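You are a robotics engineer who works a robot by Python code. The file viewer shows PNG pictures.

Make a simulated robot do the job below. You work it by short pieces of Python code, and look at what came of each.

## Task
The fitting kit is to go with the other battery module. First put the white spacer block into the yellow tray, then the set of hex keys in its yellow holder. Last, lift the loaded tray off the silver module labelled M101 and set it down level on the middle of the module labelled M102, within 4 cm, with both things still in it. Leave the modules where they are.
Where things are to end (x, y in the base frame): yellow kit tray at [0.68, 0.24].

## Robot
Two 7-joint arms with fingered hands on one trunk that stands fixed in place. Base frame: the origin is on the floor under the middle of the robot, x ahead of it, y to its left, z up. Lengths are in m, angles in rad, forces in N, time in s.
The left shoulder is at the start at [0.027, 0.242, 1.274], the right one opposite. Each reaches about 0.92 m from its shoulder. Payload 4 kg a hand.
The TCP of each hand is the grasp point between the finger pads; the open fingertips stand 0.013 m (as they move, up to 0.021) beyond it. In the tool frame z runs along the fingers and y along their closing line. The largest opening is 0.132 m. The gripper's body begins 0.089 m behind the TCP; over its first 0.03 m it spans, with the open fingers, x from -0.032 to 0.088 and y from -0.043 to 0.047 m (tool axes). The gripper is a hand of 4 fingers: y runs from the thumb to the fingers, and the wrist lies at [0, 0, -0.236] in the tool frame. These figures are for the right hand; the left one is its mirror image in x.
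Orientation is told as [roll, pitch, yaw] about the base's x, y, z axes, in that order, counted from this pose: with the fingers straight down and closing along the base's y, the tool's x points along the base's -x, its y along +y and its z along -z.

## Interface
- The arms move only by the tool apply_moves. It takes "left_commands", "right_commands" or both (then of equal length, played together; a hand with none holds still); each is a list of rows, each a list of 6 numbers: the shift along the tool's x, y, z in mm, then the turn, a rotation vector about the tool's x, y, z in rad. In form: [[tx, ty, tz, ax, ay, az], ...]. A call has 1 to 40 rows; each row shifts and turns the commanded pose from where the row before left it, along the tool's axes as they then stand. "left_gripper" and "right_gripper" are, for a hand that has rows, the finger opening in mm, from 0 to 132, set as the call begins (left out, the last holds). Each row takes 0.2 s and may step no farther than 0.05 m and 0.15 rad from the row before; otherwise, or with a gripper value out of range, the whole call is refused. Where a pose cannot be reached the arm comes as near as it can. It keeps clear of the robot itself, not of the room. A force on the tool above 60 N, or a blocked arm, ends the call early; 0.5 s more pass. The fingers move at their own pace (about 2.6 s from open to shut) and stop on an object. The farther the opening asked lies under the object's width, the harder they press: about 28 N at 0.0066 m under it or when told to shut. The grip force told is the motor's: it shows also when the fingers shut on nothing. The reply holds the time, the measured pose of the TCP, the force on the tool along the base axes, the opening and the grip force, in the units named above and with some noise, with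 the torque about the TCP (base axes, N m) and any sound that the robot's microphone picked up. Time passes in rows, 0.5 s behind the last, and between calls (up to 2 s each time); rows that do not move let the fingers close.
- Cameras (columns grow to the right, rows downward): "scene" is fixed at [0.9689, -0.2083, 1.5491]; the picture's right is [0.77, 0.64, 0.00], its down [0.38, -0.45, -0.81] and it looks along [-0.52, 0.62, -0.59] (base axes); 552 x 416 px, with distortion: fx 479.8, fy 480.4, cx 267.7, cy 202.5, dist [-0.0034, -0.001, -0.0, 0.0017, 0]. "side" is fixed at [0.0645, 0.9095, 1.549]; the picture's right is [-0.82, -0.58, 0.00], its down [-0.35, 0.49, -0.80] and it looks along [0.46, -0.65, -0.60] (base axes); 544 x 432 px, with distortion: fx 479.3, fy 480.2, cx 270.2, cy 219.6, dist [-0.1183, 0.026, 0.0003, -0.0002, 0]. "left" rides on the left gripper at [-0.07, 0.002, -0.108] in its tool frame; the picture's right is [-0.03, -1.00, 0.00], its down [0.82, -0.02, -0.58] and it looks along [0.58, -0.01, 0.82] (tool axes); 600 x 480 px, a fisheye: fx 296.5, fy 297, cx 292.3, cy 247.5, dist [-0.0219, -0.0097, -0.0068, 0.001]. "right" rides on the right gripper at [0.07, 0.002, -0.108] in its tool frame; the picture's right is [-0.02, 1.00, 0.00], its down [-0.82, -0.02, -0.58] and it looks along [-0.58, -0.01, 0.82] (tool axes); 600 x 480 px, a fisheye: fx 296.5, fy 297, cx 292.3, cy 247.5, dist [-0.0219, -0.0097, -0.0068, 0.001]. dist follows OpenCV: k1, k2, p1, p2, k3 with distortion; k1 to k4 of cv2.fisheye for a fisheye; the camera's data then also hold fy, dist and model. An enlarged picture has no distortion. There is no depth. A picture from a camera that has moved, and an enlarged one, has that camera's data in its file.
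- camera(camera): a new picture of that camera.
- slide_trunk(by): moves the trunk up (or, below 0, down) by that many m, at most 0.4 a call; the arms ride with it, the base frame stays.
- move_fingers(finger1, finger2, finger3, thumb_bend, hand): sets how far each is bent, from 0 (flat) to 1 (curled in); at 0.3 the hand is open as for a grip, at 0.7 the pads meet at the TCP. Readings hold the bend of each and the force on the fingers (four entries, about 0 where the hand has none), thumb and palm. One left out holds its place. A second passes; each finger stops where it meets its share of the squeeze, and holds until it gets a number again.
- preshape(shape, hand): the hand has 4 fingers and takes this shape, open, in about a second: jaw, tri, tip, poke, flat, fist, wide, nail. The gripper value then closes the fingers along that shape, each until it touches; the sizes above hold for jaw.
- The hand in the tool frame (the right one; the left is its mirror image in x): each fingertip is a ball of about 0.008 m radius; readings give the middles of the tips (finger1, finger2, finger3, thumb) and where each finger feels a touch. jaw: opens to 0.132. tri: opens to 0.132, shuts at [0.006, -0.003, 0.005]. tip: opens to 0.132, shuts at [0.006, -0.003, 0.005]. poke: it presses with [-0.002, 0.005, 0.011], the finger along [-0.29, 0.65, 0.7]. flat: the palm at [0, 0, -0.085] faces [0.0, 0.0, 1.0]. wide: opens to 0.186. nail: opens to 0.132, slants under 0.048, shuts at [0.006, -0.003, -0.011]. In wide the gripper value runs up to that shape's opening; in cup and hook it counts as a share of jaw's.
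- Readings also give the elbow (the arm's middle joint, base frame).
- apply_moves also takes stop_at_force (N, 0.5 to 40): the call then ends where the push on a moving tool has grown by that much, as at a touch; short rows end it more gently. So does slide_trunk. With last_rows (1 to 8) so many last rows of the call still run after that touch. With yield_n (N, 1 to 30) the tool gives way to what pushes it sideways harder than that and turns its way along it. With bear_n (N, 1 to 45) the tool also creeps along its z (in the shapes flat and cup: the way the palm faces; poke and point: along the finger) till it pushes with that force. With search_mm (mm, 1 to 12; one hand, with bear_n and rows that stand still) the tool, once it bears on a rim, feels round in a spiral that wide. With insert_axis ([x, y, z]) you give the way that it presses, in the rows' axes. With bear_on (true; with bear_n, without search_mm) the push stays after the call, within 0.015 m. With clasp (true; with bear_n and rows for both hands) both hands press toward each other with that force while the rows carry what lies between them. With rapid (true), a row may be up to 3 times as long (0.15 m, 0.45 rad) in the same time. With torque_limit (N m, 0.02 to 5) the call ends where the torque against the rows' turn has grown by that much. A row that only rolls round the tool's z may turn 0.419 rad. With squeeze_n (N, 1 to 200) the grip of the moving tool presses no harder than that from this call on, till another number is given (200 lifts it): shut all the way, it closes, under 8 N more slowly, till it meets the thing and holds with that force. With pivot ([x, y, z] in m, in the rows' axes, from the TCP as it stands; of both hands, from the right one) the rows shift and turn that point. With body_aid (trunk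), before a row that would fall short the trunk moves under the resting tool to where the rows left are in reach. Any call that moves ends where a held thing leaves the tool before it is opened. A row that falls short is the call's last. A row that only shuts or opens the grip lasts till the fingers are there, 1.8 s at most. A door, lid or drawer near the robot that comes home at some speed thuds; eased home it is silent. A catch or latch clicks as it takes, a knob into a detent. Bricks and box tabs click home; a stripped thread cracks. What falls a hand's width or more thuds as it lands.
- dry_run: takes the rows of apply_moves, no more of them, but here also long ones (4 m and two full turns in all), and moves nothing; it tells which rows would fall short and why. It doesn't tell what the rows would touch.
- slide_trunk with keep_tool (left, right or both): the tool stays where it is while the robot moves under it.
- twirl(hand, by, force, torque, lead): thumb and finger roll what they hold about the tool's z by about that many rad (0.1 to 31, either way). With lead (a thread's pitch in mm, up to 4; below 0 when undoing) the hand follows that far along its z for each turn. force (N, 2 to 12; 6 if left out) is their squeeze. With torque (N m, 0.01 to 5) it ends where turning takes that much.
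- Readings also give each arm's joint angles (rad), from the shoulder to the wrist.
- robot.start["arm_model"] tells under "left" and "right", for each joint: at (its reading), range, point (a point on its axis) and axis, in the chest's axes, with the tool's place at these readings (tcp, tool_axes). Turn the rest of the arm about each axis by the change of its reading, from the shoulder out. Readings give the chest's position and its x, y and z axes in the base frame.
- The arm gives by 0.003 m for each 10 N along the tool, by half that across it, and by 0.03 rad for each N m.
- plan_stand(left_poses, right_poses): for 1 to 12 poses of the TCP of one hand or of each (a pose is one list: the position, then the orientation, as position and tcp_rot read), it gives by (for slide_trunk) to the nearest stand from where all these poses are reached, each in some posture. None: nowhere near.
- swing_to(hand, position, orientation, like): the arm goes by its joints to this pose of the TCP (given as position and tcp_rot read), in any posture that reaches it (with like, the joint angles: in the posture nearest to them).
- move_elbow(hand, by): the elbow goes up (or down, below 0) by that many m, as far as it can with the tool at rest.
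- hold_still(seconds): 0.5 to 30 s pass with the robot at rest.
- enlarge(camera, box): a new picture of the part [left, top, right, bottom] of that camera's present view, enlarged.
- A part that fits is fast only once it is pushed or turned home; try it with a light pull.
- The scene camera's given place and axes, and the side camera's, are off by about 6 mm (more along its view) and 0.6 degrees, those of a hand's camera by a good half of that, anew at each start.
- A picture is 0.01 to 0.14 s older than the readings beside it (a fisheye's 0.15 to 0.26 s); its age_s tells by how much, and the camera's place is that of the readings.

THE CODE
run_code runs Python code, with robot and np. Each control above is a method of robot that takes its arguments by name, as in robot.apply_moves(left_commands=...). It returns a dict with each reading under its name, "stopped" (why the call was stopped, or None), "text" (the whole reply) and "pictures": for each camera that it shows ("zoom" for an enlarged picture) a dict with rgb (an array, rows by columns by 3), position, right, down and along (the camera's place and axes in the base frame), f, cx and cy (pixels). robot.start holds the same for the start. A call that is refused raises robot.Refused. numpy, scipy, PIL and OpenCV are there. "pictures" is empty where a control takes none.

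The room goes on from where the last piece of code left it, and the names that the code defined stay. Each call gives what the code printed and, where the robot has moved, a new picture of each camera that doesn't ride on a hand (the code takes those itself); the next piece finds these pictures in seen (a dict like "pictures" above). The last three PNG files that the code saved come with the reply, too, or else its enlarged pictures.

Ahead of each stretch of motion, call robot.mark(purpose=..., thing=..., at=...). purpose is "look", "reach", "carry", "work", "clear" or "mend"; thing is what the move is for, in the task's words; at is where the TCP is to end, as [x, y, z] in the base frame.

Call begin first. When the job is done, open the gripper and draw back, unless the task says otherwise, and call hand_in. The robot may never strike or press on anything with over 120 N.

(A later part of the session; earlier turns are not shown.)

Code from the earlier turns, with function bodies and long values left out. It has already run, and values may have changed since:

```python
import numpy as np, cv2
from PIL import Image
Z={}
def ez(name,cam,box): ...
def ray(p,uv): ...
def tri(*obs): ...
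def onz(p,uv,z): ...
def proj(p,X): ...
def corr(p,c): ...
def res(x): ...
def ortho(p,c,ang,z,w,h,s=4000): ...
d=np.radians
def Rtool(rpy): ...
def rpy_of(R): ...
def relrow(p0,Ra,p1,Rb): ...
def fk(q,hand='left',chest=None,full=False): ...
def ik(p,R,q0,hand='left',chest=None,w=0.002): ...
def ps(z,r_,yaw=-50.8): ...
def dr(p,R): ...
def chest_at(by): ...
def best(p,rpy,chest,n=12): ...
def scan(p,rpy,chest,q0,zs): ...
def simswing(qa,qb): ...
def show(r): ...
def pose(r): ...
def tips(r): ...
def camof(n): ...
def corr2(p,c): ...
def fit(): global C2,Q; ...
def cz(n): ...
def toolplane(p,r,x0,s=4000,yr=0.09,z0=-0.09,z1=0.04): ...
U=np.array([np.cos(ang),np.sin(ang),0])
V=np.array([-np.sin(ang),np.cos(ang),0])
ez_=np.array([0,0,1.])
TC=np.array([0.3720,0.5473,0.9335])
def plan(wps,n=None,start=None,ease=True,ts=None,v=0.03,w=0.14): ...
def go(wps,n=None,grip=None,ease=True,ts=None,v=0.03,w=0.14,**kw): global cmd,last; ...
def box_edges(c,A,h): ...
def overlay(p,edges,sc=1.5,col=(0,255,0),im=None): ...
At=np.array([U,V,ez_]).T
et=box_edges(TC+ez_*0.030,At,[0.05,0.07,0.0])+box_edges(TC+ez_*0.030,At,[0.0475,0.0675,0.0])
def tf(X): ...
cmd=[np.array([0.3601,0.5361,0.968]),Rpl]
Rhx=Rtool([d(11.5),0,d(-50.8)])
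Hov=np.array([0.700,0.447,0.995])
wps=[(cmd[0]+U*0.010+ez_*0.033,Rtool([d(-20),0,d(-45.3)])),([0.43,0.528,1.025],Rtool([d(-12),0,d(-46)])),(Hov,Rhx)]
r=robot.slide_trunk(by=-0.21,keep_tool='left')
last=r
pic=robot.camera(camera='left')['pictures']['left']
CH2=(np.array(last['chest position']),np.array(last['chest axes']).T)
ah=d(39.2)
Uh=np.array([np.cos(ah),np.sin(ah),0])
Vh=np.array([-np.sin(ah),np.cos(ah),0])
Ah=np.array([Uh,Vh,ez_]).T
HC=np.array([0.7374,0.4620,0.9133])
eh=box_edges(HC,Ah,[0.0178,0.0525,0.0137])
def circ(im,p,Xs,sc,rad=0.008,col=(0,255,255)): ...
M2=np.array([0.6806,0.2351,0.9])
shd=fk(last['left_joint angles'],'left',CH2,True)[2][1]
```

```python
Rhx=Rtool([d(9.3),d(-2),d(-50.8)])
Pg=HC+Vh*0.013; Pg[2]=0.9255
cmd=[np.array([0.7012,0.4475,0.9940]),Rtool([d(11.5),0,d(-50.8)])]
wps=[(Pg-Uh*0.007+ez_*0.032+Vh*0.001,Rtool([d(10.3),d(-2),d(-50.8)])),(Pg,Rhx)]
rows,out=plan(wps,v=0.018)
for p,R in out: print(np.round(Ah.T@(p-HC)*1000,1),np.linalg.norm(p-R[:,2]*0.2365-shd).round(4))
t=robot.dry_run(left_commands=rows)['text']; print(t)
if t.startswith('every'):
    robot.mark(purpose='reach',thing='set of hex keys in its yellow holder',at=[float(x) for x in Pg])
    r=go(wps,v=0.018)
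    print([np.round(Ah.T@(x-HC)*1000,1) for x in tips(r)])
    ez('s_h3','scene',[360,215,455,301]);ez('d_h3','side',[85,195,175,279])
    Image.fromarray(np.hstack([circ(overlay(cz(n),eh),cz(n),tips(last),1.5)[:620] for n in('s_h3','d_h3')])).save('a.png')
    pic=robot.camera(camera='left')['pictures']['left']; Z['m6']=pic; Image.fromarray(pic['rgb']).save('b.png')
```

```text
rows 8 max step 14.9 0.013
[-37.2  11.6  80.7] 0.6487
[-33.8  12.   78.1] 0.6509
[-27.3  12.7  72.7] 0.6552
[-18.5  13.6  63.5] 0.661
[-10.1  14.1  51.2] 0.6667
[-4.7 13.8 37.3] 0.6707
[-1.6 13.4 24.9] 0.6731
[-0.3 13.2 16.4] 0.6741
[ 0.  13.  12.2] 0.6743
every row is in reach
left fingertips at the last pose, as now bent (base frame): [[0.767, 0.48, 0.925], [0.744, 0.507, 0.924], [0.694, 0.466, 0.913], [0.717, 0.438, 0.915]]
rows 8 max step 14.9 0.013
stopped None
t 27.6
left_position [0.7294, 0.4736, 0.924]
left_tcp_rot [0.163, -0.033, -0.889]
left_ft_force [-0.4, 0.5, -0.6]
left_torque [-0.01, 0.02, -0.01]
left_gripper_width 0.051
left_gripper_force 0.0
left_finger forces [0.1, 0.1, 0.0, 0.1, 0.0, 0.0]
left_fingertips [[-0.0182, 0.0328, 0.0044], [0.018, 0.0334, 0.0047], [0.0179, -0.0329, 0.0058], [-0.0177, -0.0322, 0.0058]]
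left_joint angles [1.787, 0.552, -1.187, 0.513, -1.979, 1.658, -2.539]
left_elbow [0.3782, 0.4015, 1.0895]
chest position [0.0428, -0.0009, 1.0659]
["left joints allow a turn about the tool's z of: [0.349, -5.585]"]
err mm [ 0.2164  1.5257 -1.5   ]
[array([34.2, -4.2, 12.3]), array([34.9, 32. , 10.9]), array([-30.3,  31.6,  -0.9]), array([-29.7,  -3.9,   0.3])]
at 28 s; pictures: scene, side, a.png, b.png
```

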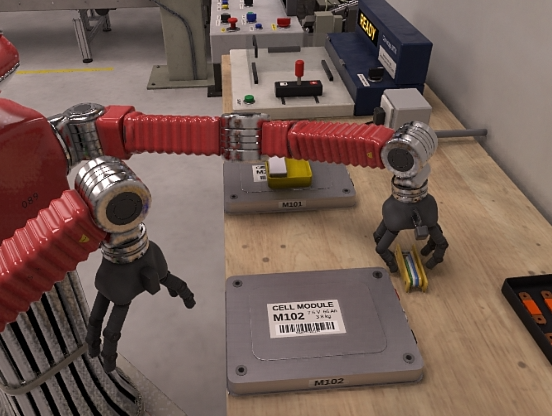

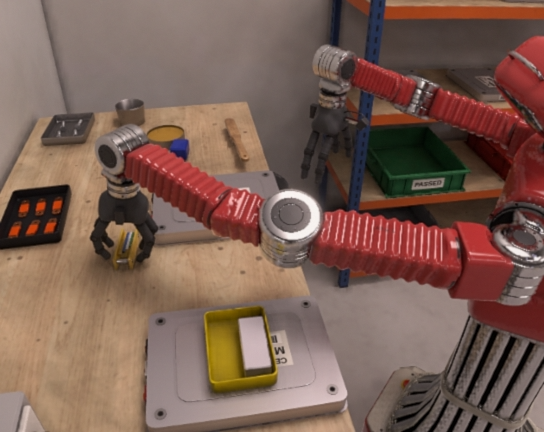

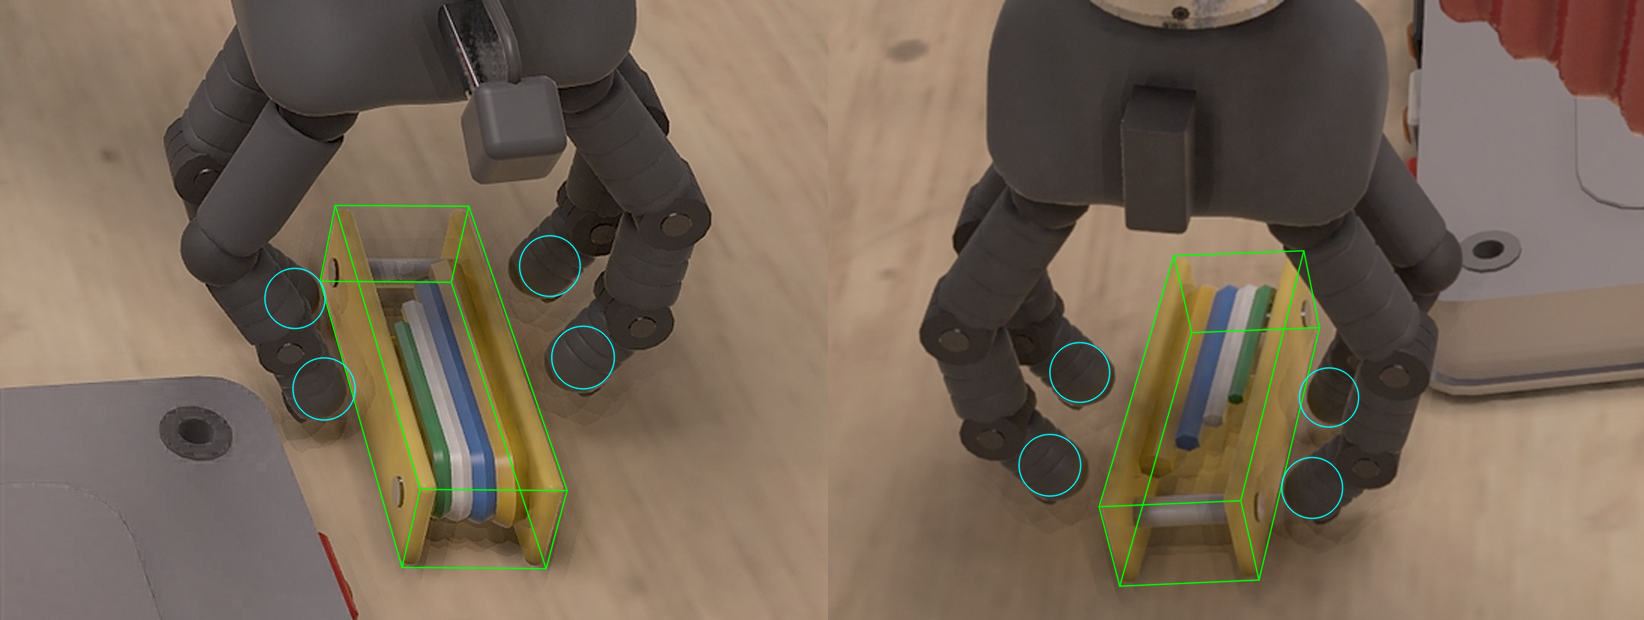

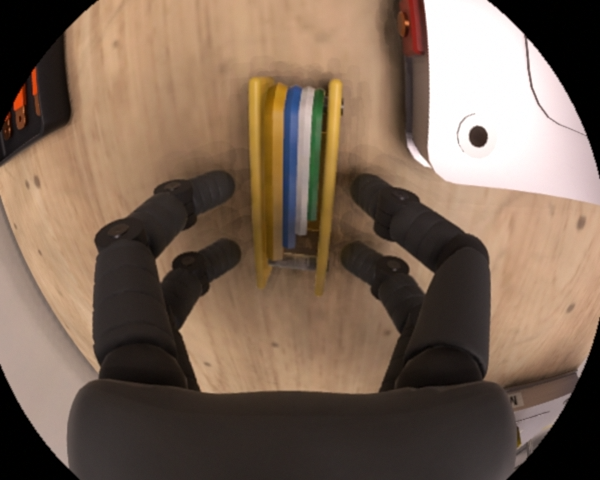

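```python
r=robot.apply_moves(left_commands=[[0]*6],left_gripper=0,squeeze_n=16); last=r; show(r)
print([np.round(Ah.T@(x-HC)*1000,1) for x in tips(r)])
ez('s_h4','scene',[360,215,455,301]);ez('d_h4','side',[85,195,175,279])
Image.fromarray(np.hstack([circ(overlay(cz(n),eh),cz(n),tips(last),1.5)[:620] for n in('s_h4','d_h4')])).save('a.png')
pic=robot.camera(camera='left')['pictures']['left']; Z['m7']=pic; Image.fromarray(pic['rgb']).save('b.png')
```

```text
stopped None
t 28.9
left_position [0.7295, 0.4734, 0.9244]
left_tcp_rot [0.162, -0.035, -0.89]
left_ft_force [-0.3, -0.1, 0.1]
left_torque [-0.01, 0.07, 0.01]
left_gripper_width 0.0345
left_gripper_force 15.8
left_finger forces [9.5, 9.5, 9.5, 0.1, 10.0, 0.1]
left_fingertips [[-0.0178, 0.0228, 0.0048], [0.0179, 0.0228, 0.0044], [0.0191, -0.0256, 0.005], [-0.018, -0.024, 0.005]]
left_joint angles [1.789, 0.552, -1.187, 0.513, -1.979, 1.658, -2.539]
left_elbow [0.3782, 0.4015, 1.0895]
chest position [0.0429, -0.0012, 1.0659]
["left joints allow a turn about the tool's z of: [0.349, -5.585]"]
[array([24.3, -4.1, 10.7]), array([24.4, 31.6,  9.8]), array([-23.3,  32.7,   1.4]), array([-21.9,  -4.4,   2.9])]
at 29 s; pictures: scene, side, a.png, b.png
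```

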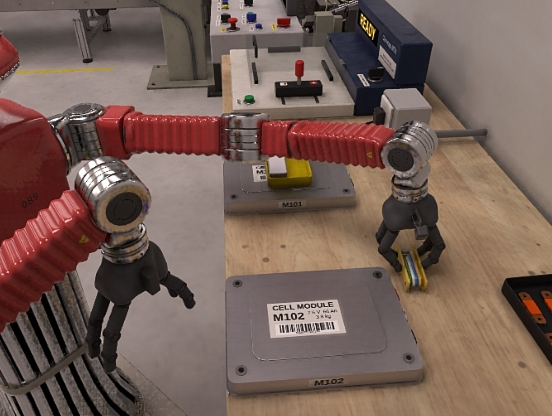

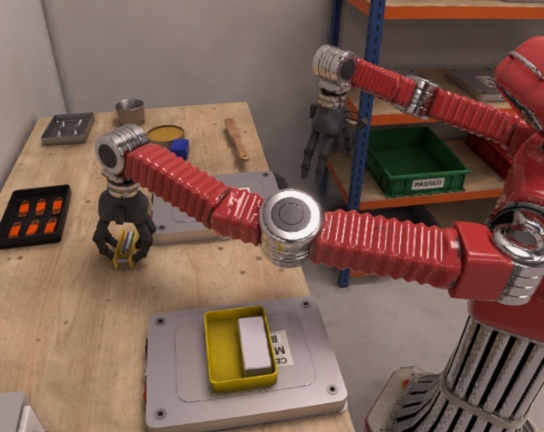

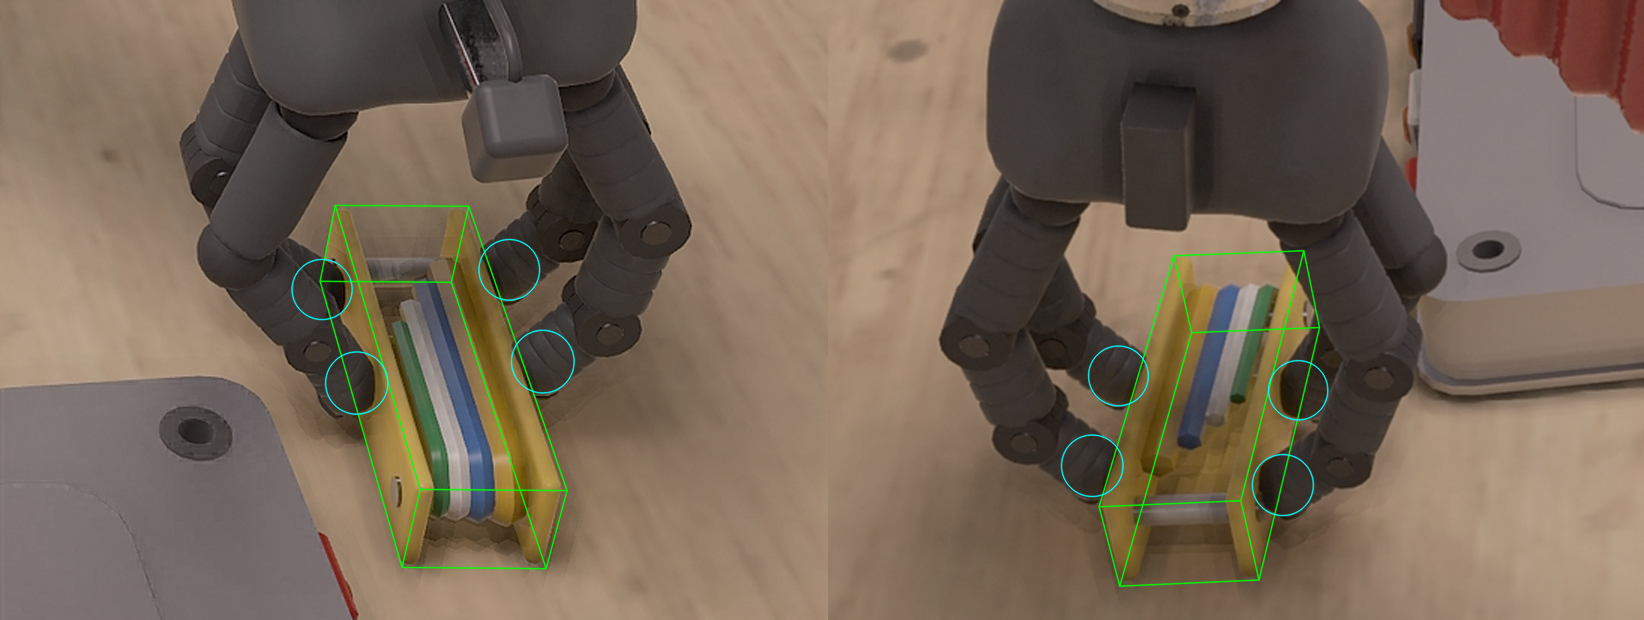

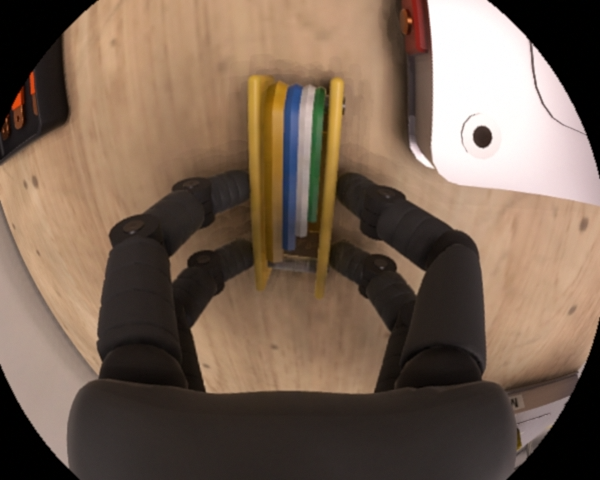

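```python
Pg_,Rg_=pose(last)
hex_c=Rg_.T@(HC+np.array([0,0,0.0007])+Uh*0.0007-Pg_); hex_R=Rg_.T@Ah; print(hex_c)
robot.mark(purpose='carry',thing='set of hex keys in its yellow holder',at=[0.379,0.572,0.977])
wps=[(Pg-Uh*0.007+ez_*0.032+Vh*0.002,Rtool([d(10.3),d(-2),d(-50.8)])),([0.655,0.493,1.005],Rtool([d(9),d(-2),d(-49.5)]))]
r=go(wps,v=0.022)
pic=robot.camera(camera='left')['pictures']['left']; Z['m8']=pic; Image.fromarray(pic['rgb']).save('b.png')
```

```text
[-0.0135 -0.0021  0.0107]
rows 9 max step 19.0 0.008
stopped None
t 31.2
left_position [0.6567, 0.4932, 1.0038]
left_tcp_rot [0.155, -0.036, -0.864]
left_ft_force [-0.5, 0.2, -2.3]
left_torque [0.01, -0.01, 0.0]
left_gripper_width 0.034
left_gripper_force 16.1
left_finger forces [12.7, 12.8, 12.6, 0.0, 12.7, 0.1]
left_fingertips [[-0.0186, 0.0231, 0.004], [0.0191, 0.0214, 0.004], [0.0182, -0.0239, 0.0052], [-0.018, -0.024, 0.005]]
left_joint angles [1.841, 0.81, -1.148, 0.962, -1.904, 1.888, -2.356]
left_elbow [0.3219, 0.4789, 1.1018]
chest position [0.0429, -0.0009, 1.0659]
["left joints allow a turn about the tool's z of: [0.524, -5.411]"]
err mm [ 1.7  0.2 -1.2]
at 31 s; pictures: scene, side, b.png
```

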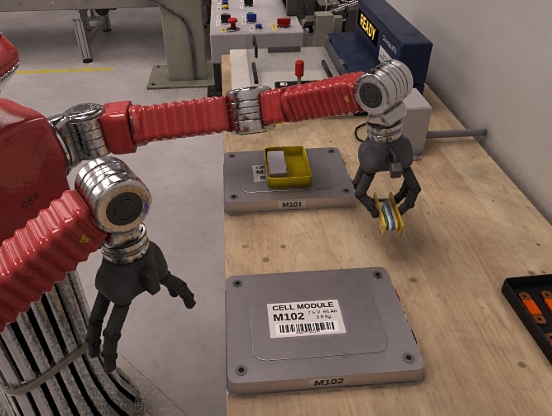

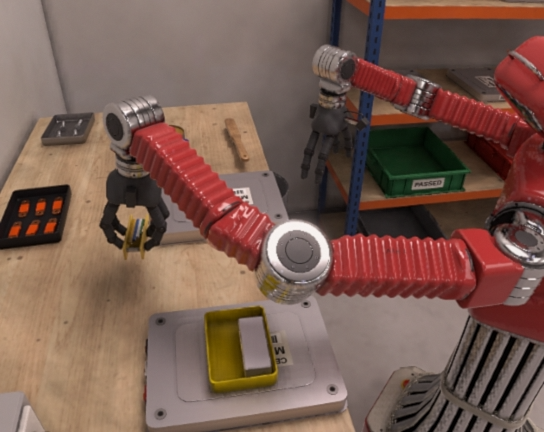

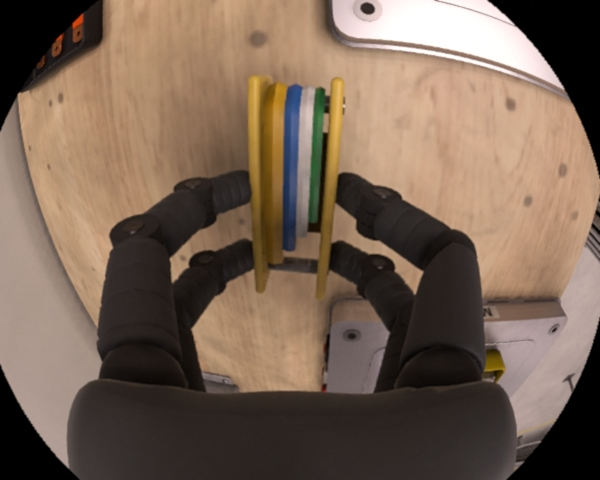

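```python
r=robot.slide_trunk(by=0.21,keep_tool='left'); last=r; show(r)
print(r['right_position'])
Rph=Rtool([d(1),d(-1),d(-45.3)])
Pph=TC+U*0.0225+V*0.001+ez_*0.0338-Rph@hex_c; print(Pph,tf(Pph))
wps=[([0.47,0.565,1.025],Rtool([d(3),d(-1),d(-46)])),(Pph+[0.012,-0.001,0.040],Rph),(Pph+[0,0,0.022],Rph)]
rows,out=plan(wps,v=0.03)
for p,R in out: print(p)
rows2,_=plan([(Pph,Rph)],3,start=out[-1])
print(robot.dry_run(left_commands=rows+rows2)['text'])
```

```text
stopped None
t 35.0
left_position [0.6553, 0.4931, 1.0031]
left_tcp_rot [0.155, -0.032, -0.864]
left_ft_force [0.5, 0.1, -2.6]
left_torque [0.01, 0.05, -0.01]
left_gripper_width 0.034
left_gripper_force 16.5
left_finger forces [12.6, 12.8, 12.8, 0.0, 12.8, 0.0]
left_fingertips [[-0.0186, 0.0231, 0.004], [0.0191, 0.0214, 0.004], [0.0182, -0.0239, 0.0052], [-0.018, -0.024, 0.005]]
left_joint angles [1.374, 0.784, -1.196, 0.902, -1.915, 1.506, -2.353]
left_elbow [0.2949, 0.4754, 1.2259]
chest position [0.009, 0.0006, 1.2726]
[0.5174, 0.0217, 1.196]
[0.379  0.5749 0.9778] [24.4 14.6 44.3]
rows 13 max step 29.1 0.019
[0.655 0.493 1.005]
[0.6481 0.4972 1.0068]
[0.634  0.5053 1.0101]
[0.6123 0.5169 1.0144]
[0.5863 0.5293 1.0184]
[0.5596 0.5404 1.0214]
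[0.5322 0.55   1.0234]
[0.5043 0.5579 1.0245]
[0.4758 0.564  1.025 ]
[0.4471 0.5682 1.0245]
[0.4182 0.5714 1.0224]
[0.3937 0.5736 1.0185]
[0.3826 0.5746 1.0073]
[0.379  0.5749 0.9998]
rows 3 max step 11.0 0.0
every row is in reach
left fingertips at the last pose, as now bent (base frame): [[0.409, 0.579, 0.973], [0.383, 0.604, 0.973], [0.35, 0.571, 0.971], [0.375, 0.546, 0.971]]
at 35 s; pictures: scene, side
```

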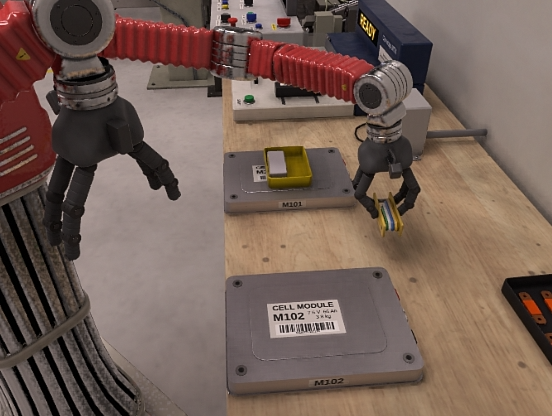

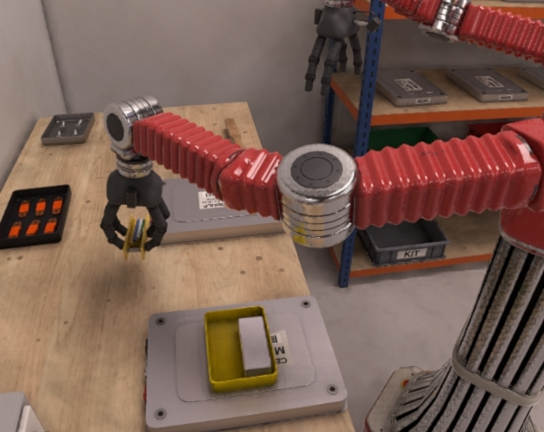

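```python
robot.mark(purpose='carry',thing='set of hex keys in its yellow holder',at=[float(x) for x in Pph])
r=go(wps,v=0.03)
P_,R_=pose(last)
ehh=box_edges(P_+R_@hex_c,R_@hex_R,[0.0178,0.0525,0.0137])
print(tf(P_+R_@hex_c),[tf(x) for x in tips(last)])
ez('s_q1','scene',[245,115,340,200]);ez('d_q1','side',[170,280,320,400])
Image.fromarray(np.hstack([overlay(cz(n),ehh+et)[:620] for n in('s_q1','d_q1')])).save('a.png')
pic=robot.camera(camera='left')['pictures']['left']; Z['m9']=pic; Image.fromarray(pic['rgb']).save('b.png')
```

```text
rows 13 max step 29.1 0.019
stopped None
t 38.0
left_position [0.3791, 0.5755, 0.9988]
left_tcp_rot [0.018, -0.018, -0.794]
left_ft_force [0.1, -0.3, -1.9]
left_torque [0.02, 0.01, 0.01]
left_gripper_width 0.0339
left_gripper_force 16.3
left_finger forces [13.2, 12.9, 13.2, 0.1, 12.5, 0.1]
left_fingertips [[-0.0186, 0.0231, 0.004], [0.0179, 0.0229, 0.0044], [0.0182, -0.0239, 0.0052], [-0.018, -0.024, 0.005]]
left_joint angles [1.082, 1.602, -1.173, 1.758, -1.58, 1.426, -2.206]
left_elbow [0.0478, 0.5967, 1.2775]
chest position [0.0085, 0.0007, 1.2727]
["left joints allow a turn about the tool's z of: [0.698, -5.061]"]
err mm [ 0.0552  0.6304 -0.9792]
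[22.9  1.4 54.8] [array([48. , -3.7, 62.1]), array([47.9, 32.8, 61. ]), array([ 1.1, 33.2, 59.3]), array([ 0.9, -3. , 60.2])]
at 38 s; pictures: scene, side, a.png, b.png
```

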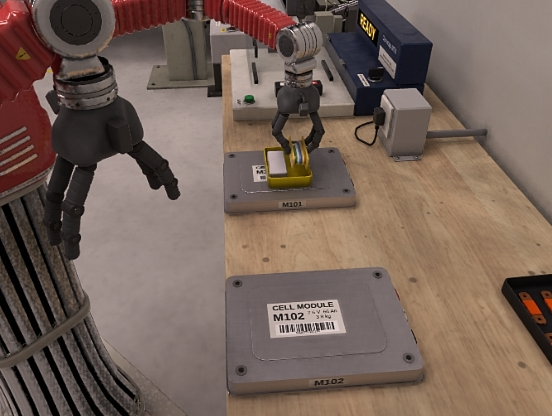

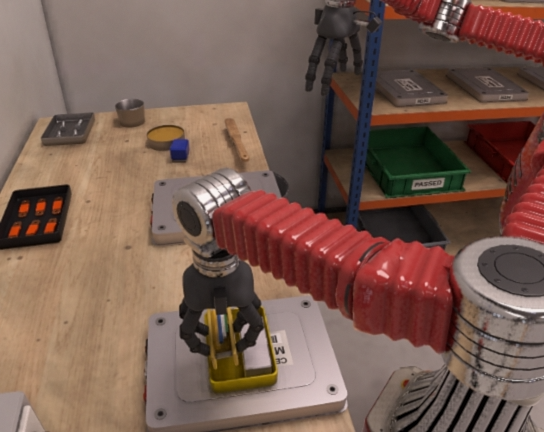

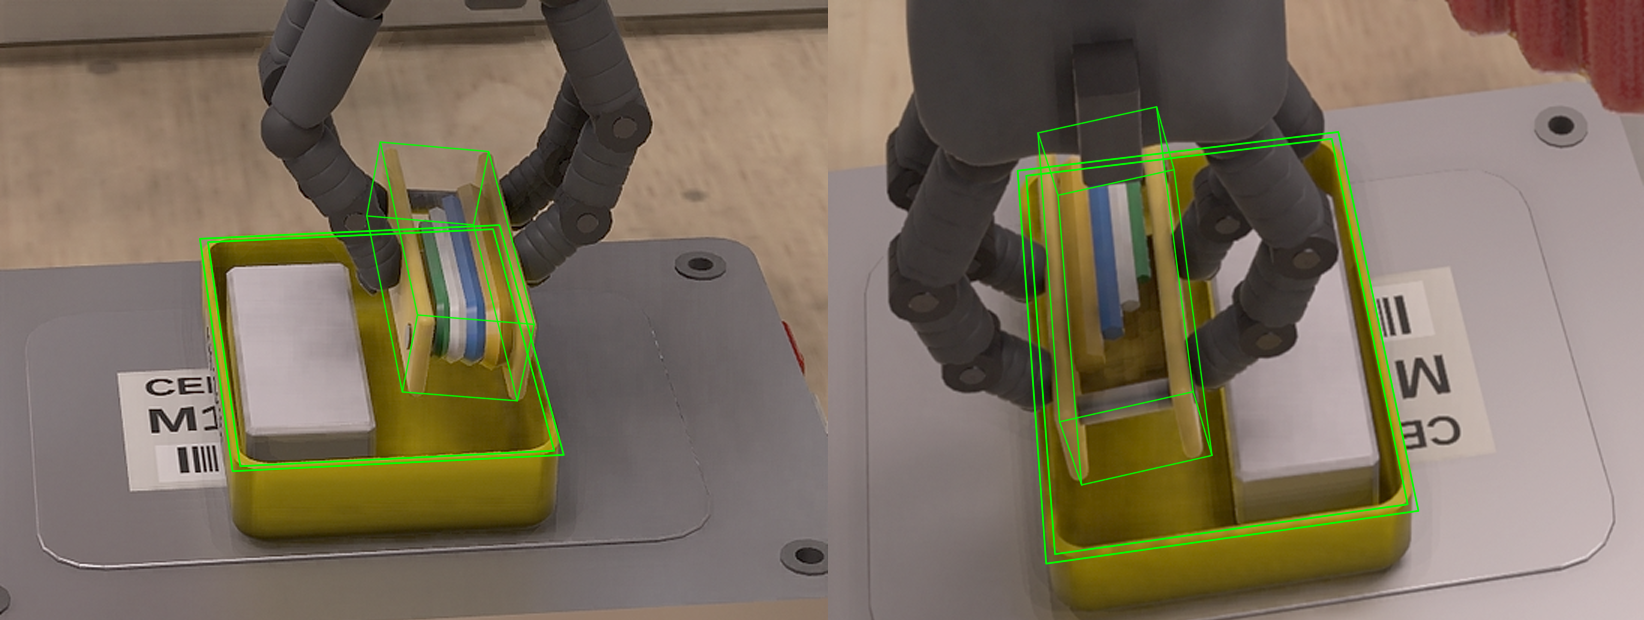

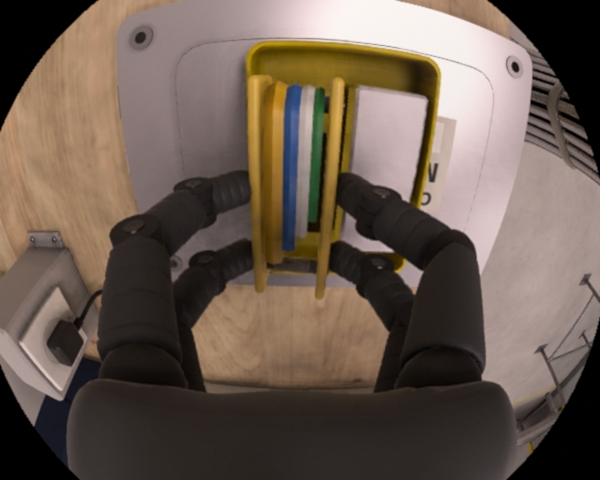

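```python
r=go([(Pph+[0,0,0.0003]-U*0.0005,Rph)],v=0.007,stop_at_force=2.5)
P_,R_=pose(last)
print(tf(P_+R_@hex_c),[tf(x) for x in tips(last)])
Image.fromarray(ez('s_q2','scene',[255,130,330,195])['rgb']).save('a.png')
Image.fromarray(ez('d_q2','side',[170,290,300,400])['rgb']).save('b.png')
```

```text
rows 6 max step 5.4 0.0
stopped stopped in row 6 (left hand): the force on the tool changed by as much as was asked; the commanded pose now lies on the row's line, as far along as the tool got
t 40.1
left_position [0.3808, 0.575, 0.9781]
left_tcp_rot [0.019, -0.018, -0.796]
left_ft_force [0.5, 1.3, -0.1]
left_torque [0.1, 0.01, 0.0]
left_gripper_width 0.0339
left_gripper_force 16.0
left_finger forces [13.1, 14.8, 13.3, 0.0, 12.6, 0.0]
left_fingertips [[-0.0186, 0.0231, 0.004], [0.0179, 0.0229, 0.0044], [0.0182, -0.0239, 0.0052], [-0.018, -0.024, 0.005]]
left_joint angles [1.051, 1.595, -1.196, 1.752, -1.593, 1.374, -2.203]
left_elbow [0.0503, 0.597, 1.2736]
chest position [0.0085, 0.0006, 1.2727]
["left joints allow a turn about the tool's z of: [0.698, -5.061]", "stopped in row 6 (left hand): the force on the tool changed by as much as was asked; the commanded pose now lies on the row's line, as far along as the tool got"]
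err mm [2.1106 0.4821 0.0208]
[23.8 -0.1 34.1] [array([48.8, -5.3, 41.4]), array([48.8, 31.2, 40.3]), array([ 2. , 31.7, 38.6]), array([ 1.7, -4.5, 39.5])]
at 40 s; pictures: scene, side, a.png, b.png
```

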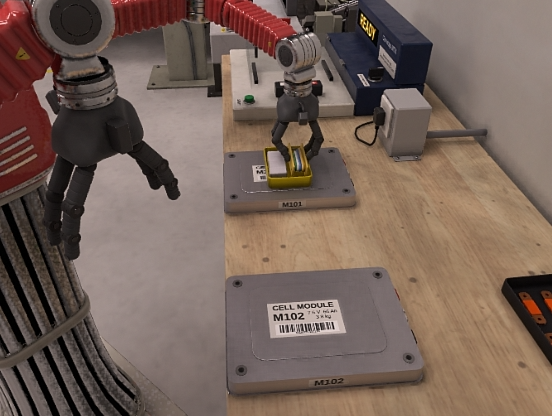

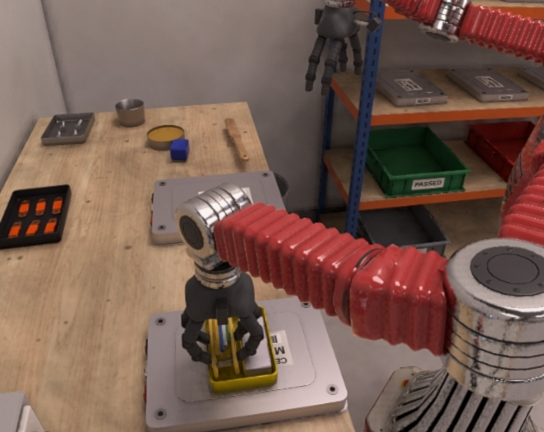

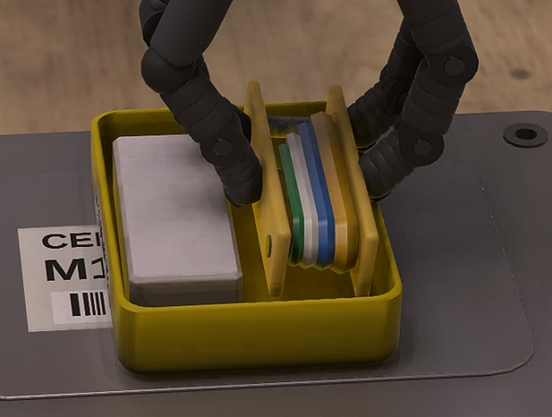

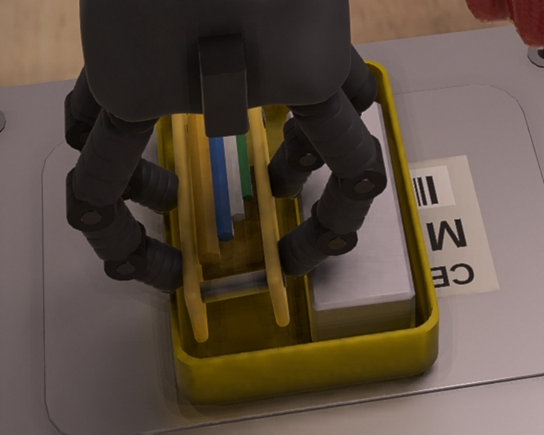

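```python
robot.mark(purpose='clear',thing='set of hex keys in its yellow holder',at=[0.378,0.568,0.988])
r=robot.apply_moves(left_commands=[[0]*6],left_gripper=42); last=r; show(r)
print([tf(x) for x in tips(last)])
Image.fromarray(ez('s_q3','scene',[255,130,330,195])['rgb']).save('a.png')
Image.fromarray(ez('d_q3','side',[170,290,300,400])['rgb']).save('b.png')
ims=[ortho(cz(n),TC[:2],44.7,0.9635,0.13,0.17) for n in['s_q3','d_q3']]
Image.fromarray(np.hstack(ims)).save('c.png')
```

```text
stopped None
t 41.6
left_position [0.3785, 0.5759, 0.9781]
left_tcp_rot [0.019, -0.02, -0.797]
left_ft_force [0.4, -0.1, 0.0]
left_torque [-0.04, -0.01, -0.02]
left_gripper_width 0.0422
left_gripper_force 0.0
left_finger forces [0.0, 0.0, 0.4, 0.1, 0.0, 0.1]
left_fingertips [[-0.0179, 0.0271, 0.0049], [0.0181, 0.0287, 0.0052], [0.0173, -0.0272, 0.0048], [-0.0185, -0.0276, 0.0054]]
left_joint angles [1.049, 1.597, -1.197, 1.752, -1.592, 1.37, -2.206]
left_elbow [0.0503, 0.597, 1.2736]
chest position [0.0085, 0.0006, 1.2727]
["left joints allow a turn about the tool's z of: [0.698, -5.061]"]
[array([51.8, -2.4, 40.6]), array([53.6, 33.6, 39.6]), array([-2.3, 33.1, 38.9]), array([-2.9, -2.7, 39. ])]
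at 42 s; pictures: scene, side, a.png, b.png, c.png
```

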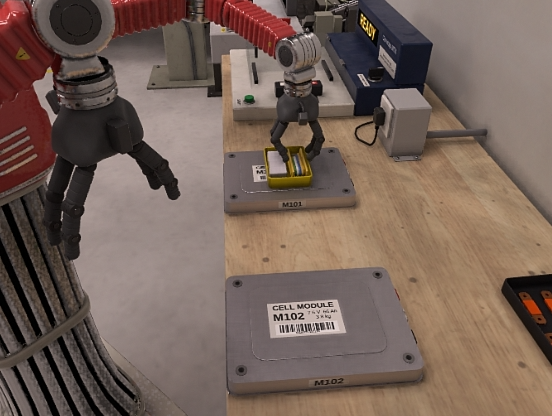

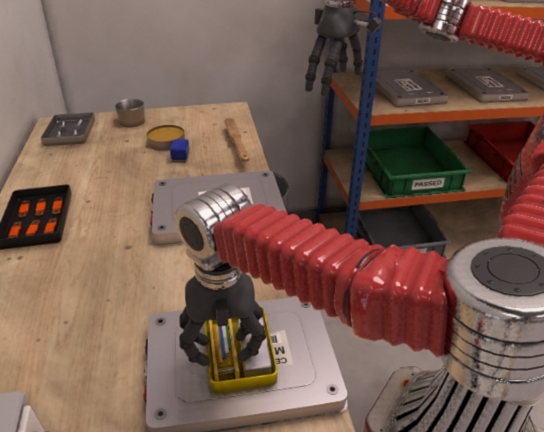

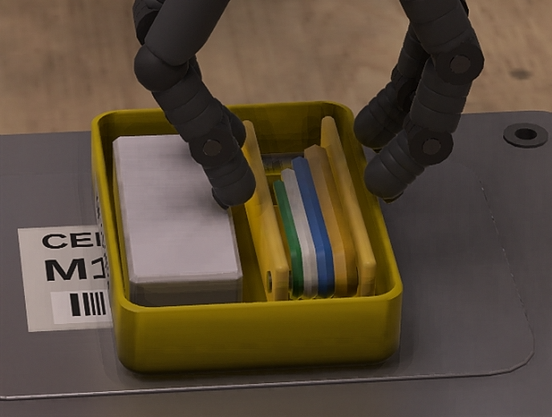

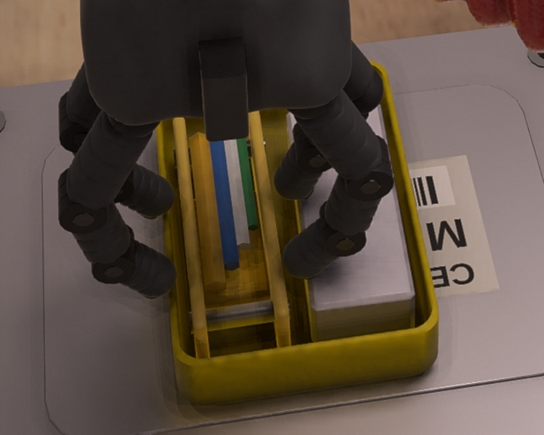

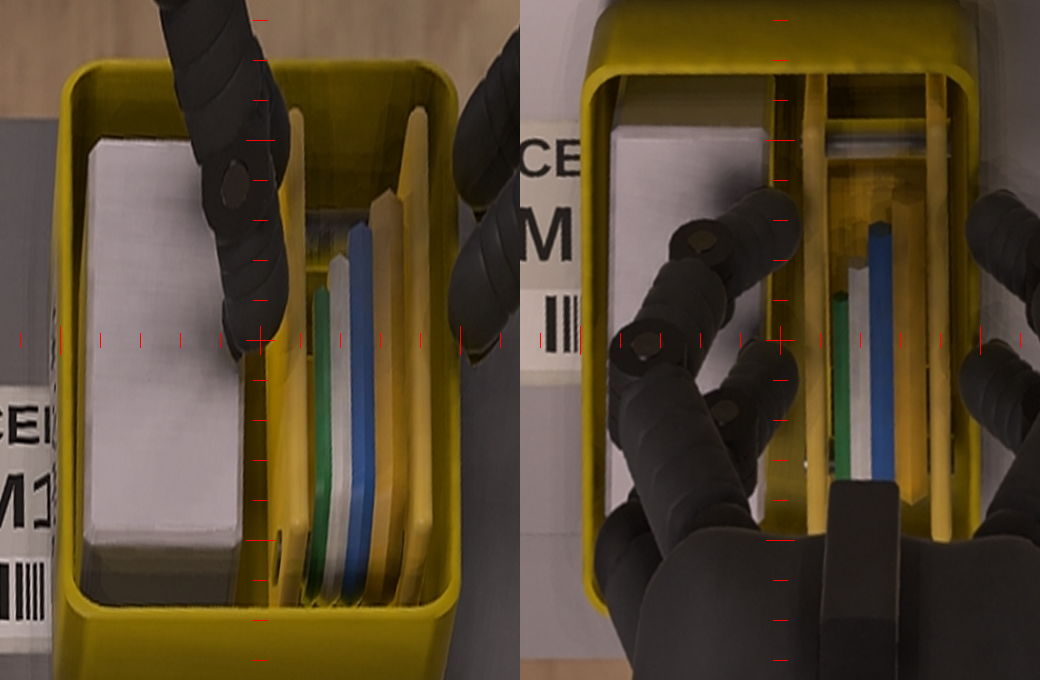

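```python
cmd=[np.array([0.3790,0.5755,0.9781]),Rph]
Rt=Rtool([0,0,d(-45.3)])
Pt=TC+V*0.001+ez_*0.0215
wA=[(cmd[0]+ez_*0.014-U*0.002-V*0.001,Rph)]
wB=[(Pt+ez_*0.036+U*0.002+V*0.001,Rt),(Pt,Rt)]
rowsA,oA=plan(wA,2,ease=False)
rowsB1,oB1=plan(wB[:1],7,start=oA[-1],ease=False)
rowsB2,oB2=plan(wB[1:],5,start=oB1[-1])
M2c=np.array([0.6806,0.2360,0.9335]); Pe=M2c+V*0.001+ez_*0.0215
wC=[(Pt+ez_*0.03+[0.004,-0.004,0],Rt),((Pt+Pe)/2+ez_*0.05,Rt),(Pe+ez_*0.03+[-0.006,0.006,0],Rt),(Pe+ez_*0.012,Rt)]
rowsC,oC=plan(wC,start=oB2[-1],v=0.03)
t=robot.dry_run(left_commands=rowsA+rowsB1+rowsB2+rowsC)['text']; print(t)
if t.startswith('every'):
    r=go(wA,2,ease=False)
    robot.mark(purpose='reach',thing='yellow kit tray',at=[float(x) for x in Pt])
    r=robot.apply_moves(left_commands=rowsB1+rowsB2,left_gripper=118); last=r; cmd=list(oB2[-1]); show(r)
    print([tf(x) for x in tips(last)])
    Image.fromarray(ez('s_t1','scene',[245,120,335,200])['rgb']).save('a.png')
    pic=robot.camera(camera='left')['pictures']['left']; Image.fromarray(pic['rgb']).save('b.png')
```

```text
rows 2 max step 7.1 0.0
rows 7 max step 3.4 0.004
rows 5 max step 12.0 0.0
rows 19 max step 29.2 0.0
every row is in reach
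left fingertips at the last pose, as now bent (base frame): [[0.711, 0.243, 0.962], [0.687, 0.27, 0.962], [0.648, 0.23, 0.962], [0.672, 0.204, 0.962]]
rows 2 max step 7.1 0.0
stopped None
t 42.5
left_position [0.3773, 0.5722, 0.9919]
left_tcp_rot [0.019, -0.022, -0.795]
left_ft_force [-0.6, -0.3, -0.6]
left_torque [0.01, -0.04, 0.03]
left_gripper_width 0.043
left_gripper_force 0.1
left_finger forces [0.1, 0.0, 0.0, 0.1, 0.1, 0.0]
left_fingertips [[-0.0175, 0.0282, 0.0051], [0.0181, 0.0287, 0.0052], [0.0178, -0.0282, 0.0049], [-0.0182, -0.0282, 0.0051]]
left_joint angles [1.063, 1.607, -1.175, 1.77, -1.581, 1.403, -2.199]
left_elbow [0.0462, 0.597, 1.2792]
chest position [0.0085, 0.0006, 1.2727]
["left joints allow a turn about the tool's z of: [0.698, -5.061]"]
err mm [-0.9818 -1.1824 -0.2   ]
stopped None
t 45.3
left_position [0.3696, 0.5485, 0.954]
left_tcp_rot [-0.001, 0.001, -0.787]
left_ft_force [-0.1, -0.2, 0.2]
left_torque [0.03, -0.02, 0.0]
left_gripper_width 0.1189
left_gripper_force 0.1
left_finger forces [0.1, 0.1, 0.0, 0.0, 0.0, 0.1]
left_fingertips [[-0.018, 0.0673, 0.0056], [0.0178, 0.0669, 0.0055], [0.0186, -0.0675, 0.0061], [-0.0184, -0.0669, 0.0042]]
left_joint angles [1.002, 1.58, -1.21, 1.82, -1.627, 1.34, -2.11]
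left_elbow [0.0527, 0.5983, 1.2669]
chest position [0.0085, 0.0005, 1.2734]
["left joints allow a turn about the tool's z of: [0.873, -5.061]"]
[array([ 66.5, -15.2,  14.8]), array([66. , 20.6, 15. ]), array([-68.4,  20.9,  14.5]), array([-67.7, -16.1,  16.3])]
at 45 s; pictures: scene, side, a.png, b.png
```

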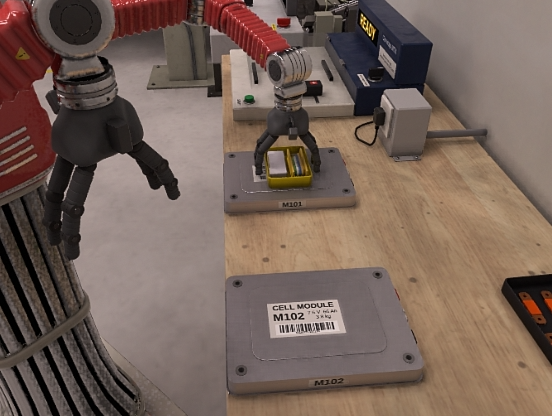

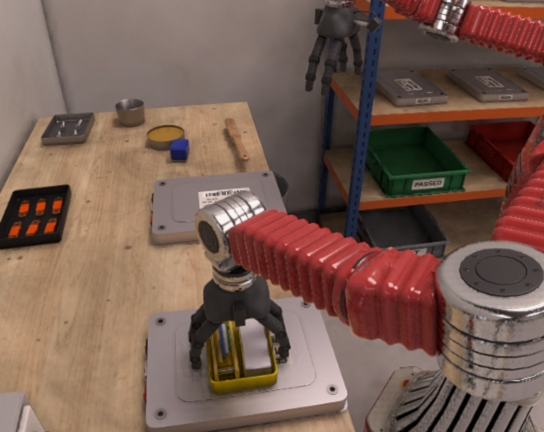

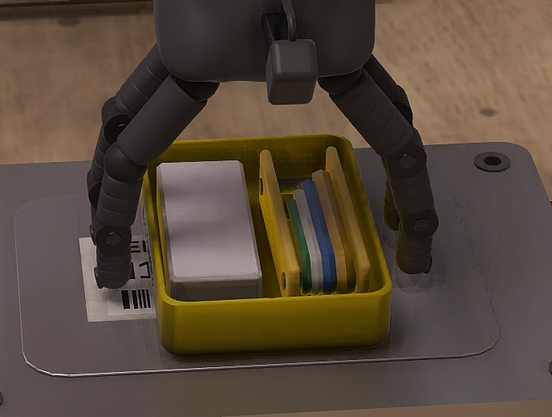

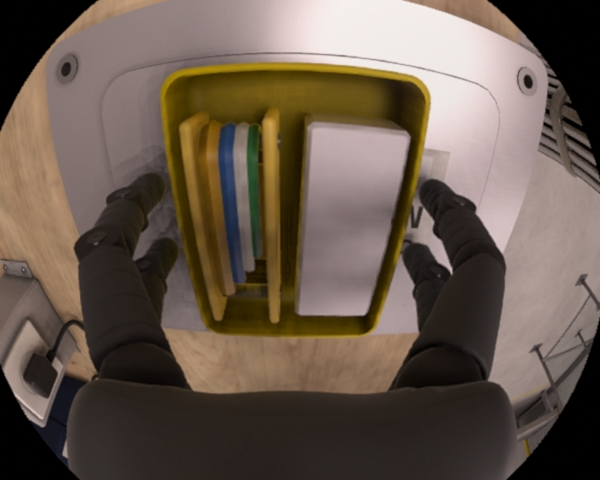

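```python
r=robot.apply_moves(left_commands=[[0]*6],left_gripper=0,squeeze_n=20); last=r; show(r)
print([tf(x) for x in tips(last)])
Pt_,Rt_=pose(last); tray_c=Rt_.T@(TC-Pt_); print(tray_c)
Image.fromarray(ez('s_t2','scene',[245,120,335,200])['rgb']).save('a.png')
pic=robot.camera(camera='left')['pictures']['left']; Image.fromarray(pic['rgb']).save('b.png')
Pe=np.array([0.6805,0.2365,0.9335])-Rt@tray_c; print(Pe)
wC=[(Pt+ez_*0.028+[0.004,-0.004,0],Rt),((Pt+Pe)/2+ez_*0.048,Rt),(Pe+ez_*0.03+[-0.008,0.008,0],Rt),(Pe+ez_*0.012,Rt)]
rowsC,oC=plan(wC,v=0.026)
for p,R in oC: print(p)
print(robot.dry_run(left_commands=rowsC+[[0,0,15,0,0,0]])['text'])
```

```text
stopped None
t 47.4
left_position [0.37, 0.5485, 0.9542]
left_tcp_rot [-0.001, -0.001, -0.787]
left_ft_force [0.0, 1.0, -0.6]
left_torque [0.0, -0.03, 0.01]
left_gripper_width 0.0944
left_gripper_force 20.4
left_finger forces [18.1, 17.8, 18.1, 0.1, 16.9, 0.0]
left_fingertips [[-0.0181, 0.0541, 0.0064], [0.018, 0.0541, 0.0061], [0.0181, -0.0549, 0.0066], [-0.0177, -0.055, 0.0061]]
left_joint angles [1.002, 1.58, -1.21, 1.82, -1.625, 1.339, -2.11]
left_elbow [0.0527, 0.5983, 1.2669]
chest position [0.0087, 0.0006, 1.2734]
["left joints allow a turn about the tool's z of: [0.873, -5.061]"]
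[array([ 53.6, -15.6,  14.3]), array([53.5, 20.5, 14.5]), array([-55.5,  20.2,  14.1]), array([-55.5, -15.6,  14.7])]
[-0.0022  0.0006  0.0207]
[0.6785 0.2377 0.9542]
rows 21 max step 25.7 0.0
[0.3713 0.548  0.955 ]
[0.3719 0.5475 0.9623]
[0.3735 0.5458 0.9768]
[0.3852 0.5341 0.9888]
[0.4029 0.5161 0.9936]
[0.4209 0.498  0.9966]
[0.4389 0.4798 0.9987]
[0.4569 0.4616 1.0002]
[0.475  0.4433 1.0013]
[0.4931 0.425  1.0021]
[0.5111 0.4068 1.0025]
[0.5292 0.3885 1.0026]
[0.5473 0.3702 1.0023]
[0.5653 0.352  1.0017]
[0.5834 0.3337 1.0006]
[0.6014 0.3154 0.999 ]
[0.6194 0.2972 0.9969]
[0.6373 0.2791 0.9939]
[0.6552 0.2611 0.9897]
[0.6702 0.2459 0.9843]
[0.6763 0.2399 0.9728]
[0.6785 0.2377 0.9662]
every row is in reach
left fingertips at the last pose, as now bent (base frame): [[0.73, 0.263, 0.945], [0.704, 0.288, 0.945], [0.627, 0.212, 0.945], [0.652, 0.186, 0.945]]
at 47 s; pictures: scene, side, a.png, b.png
```

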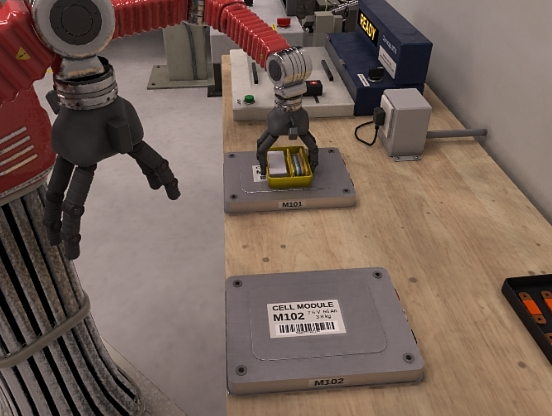

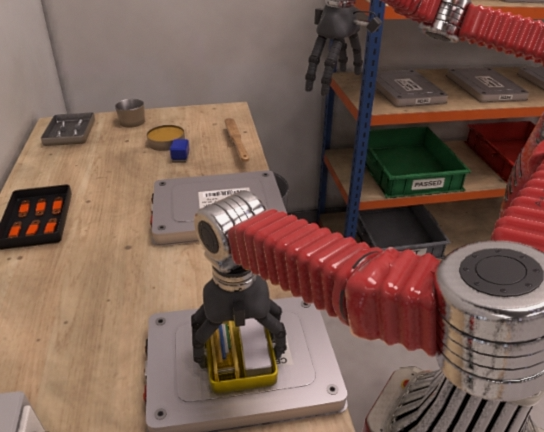

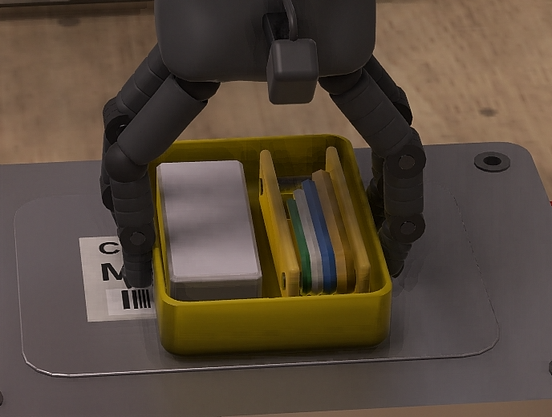

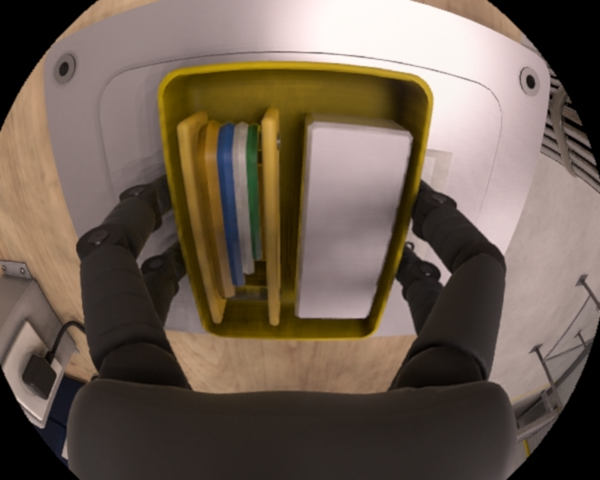

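```python
robot.mark(purpose='carry',thing='yellow kit tray',at=[float(x) for x in Pe])
r=go(wC,v=0.026)
Image.fromarray(ez('s_e1','scene',[215,215,435,400])['rgb']).save('a.png')
Image.fromarray(ez('d_e1','side',[140,130,300,255])['rgb']).save('c.png')
pic=robot.camera(camera='left')['pictures']['left']; Image.fromarray(pic['rgb']).save('b.png')
```

```text
rows 21 max step 25.7 0.0
stopped None
t 52.0
left_position [0.6779, 0.2376, 0.966]
left_tcp_rot [-0.001, 0.002, -0.787]
left_ft_force [0.9, 1.4, -4.3]
left_torque [-0.02, 0.01, -0.03]
left_gripper_width 0.0939
left_gripper_force 20.1
left_finger forces [17.7, 17.5, 18.2, 0.0, 16.8, 0.0]
left_fingertips [[-0.0179, 0.0549, 0.0067], [0.018, 0.0541, 0.0061], [0.0181, -0.0549, 0.0066], [-0.0177, -0.055, 0.0061]]
left_joint angles [1.375, 0.344, -1.243, 0.77, -1.897, 1.59, -1.969]
left_elbow [0.3648, 0.3352, 1.2077]
chest position [0.0095, -0.0004, 1.2723]
["left joints allow a turn about the tool's z of: [1.047, -5.061]"]
err mm [-0.6042 -0.078  -0.2017]
at 52 s; pictures: scene, side, a.png, c.png, b.png
```

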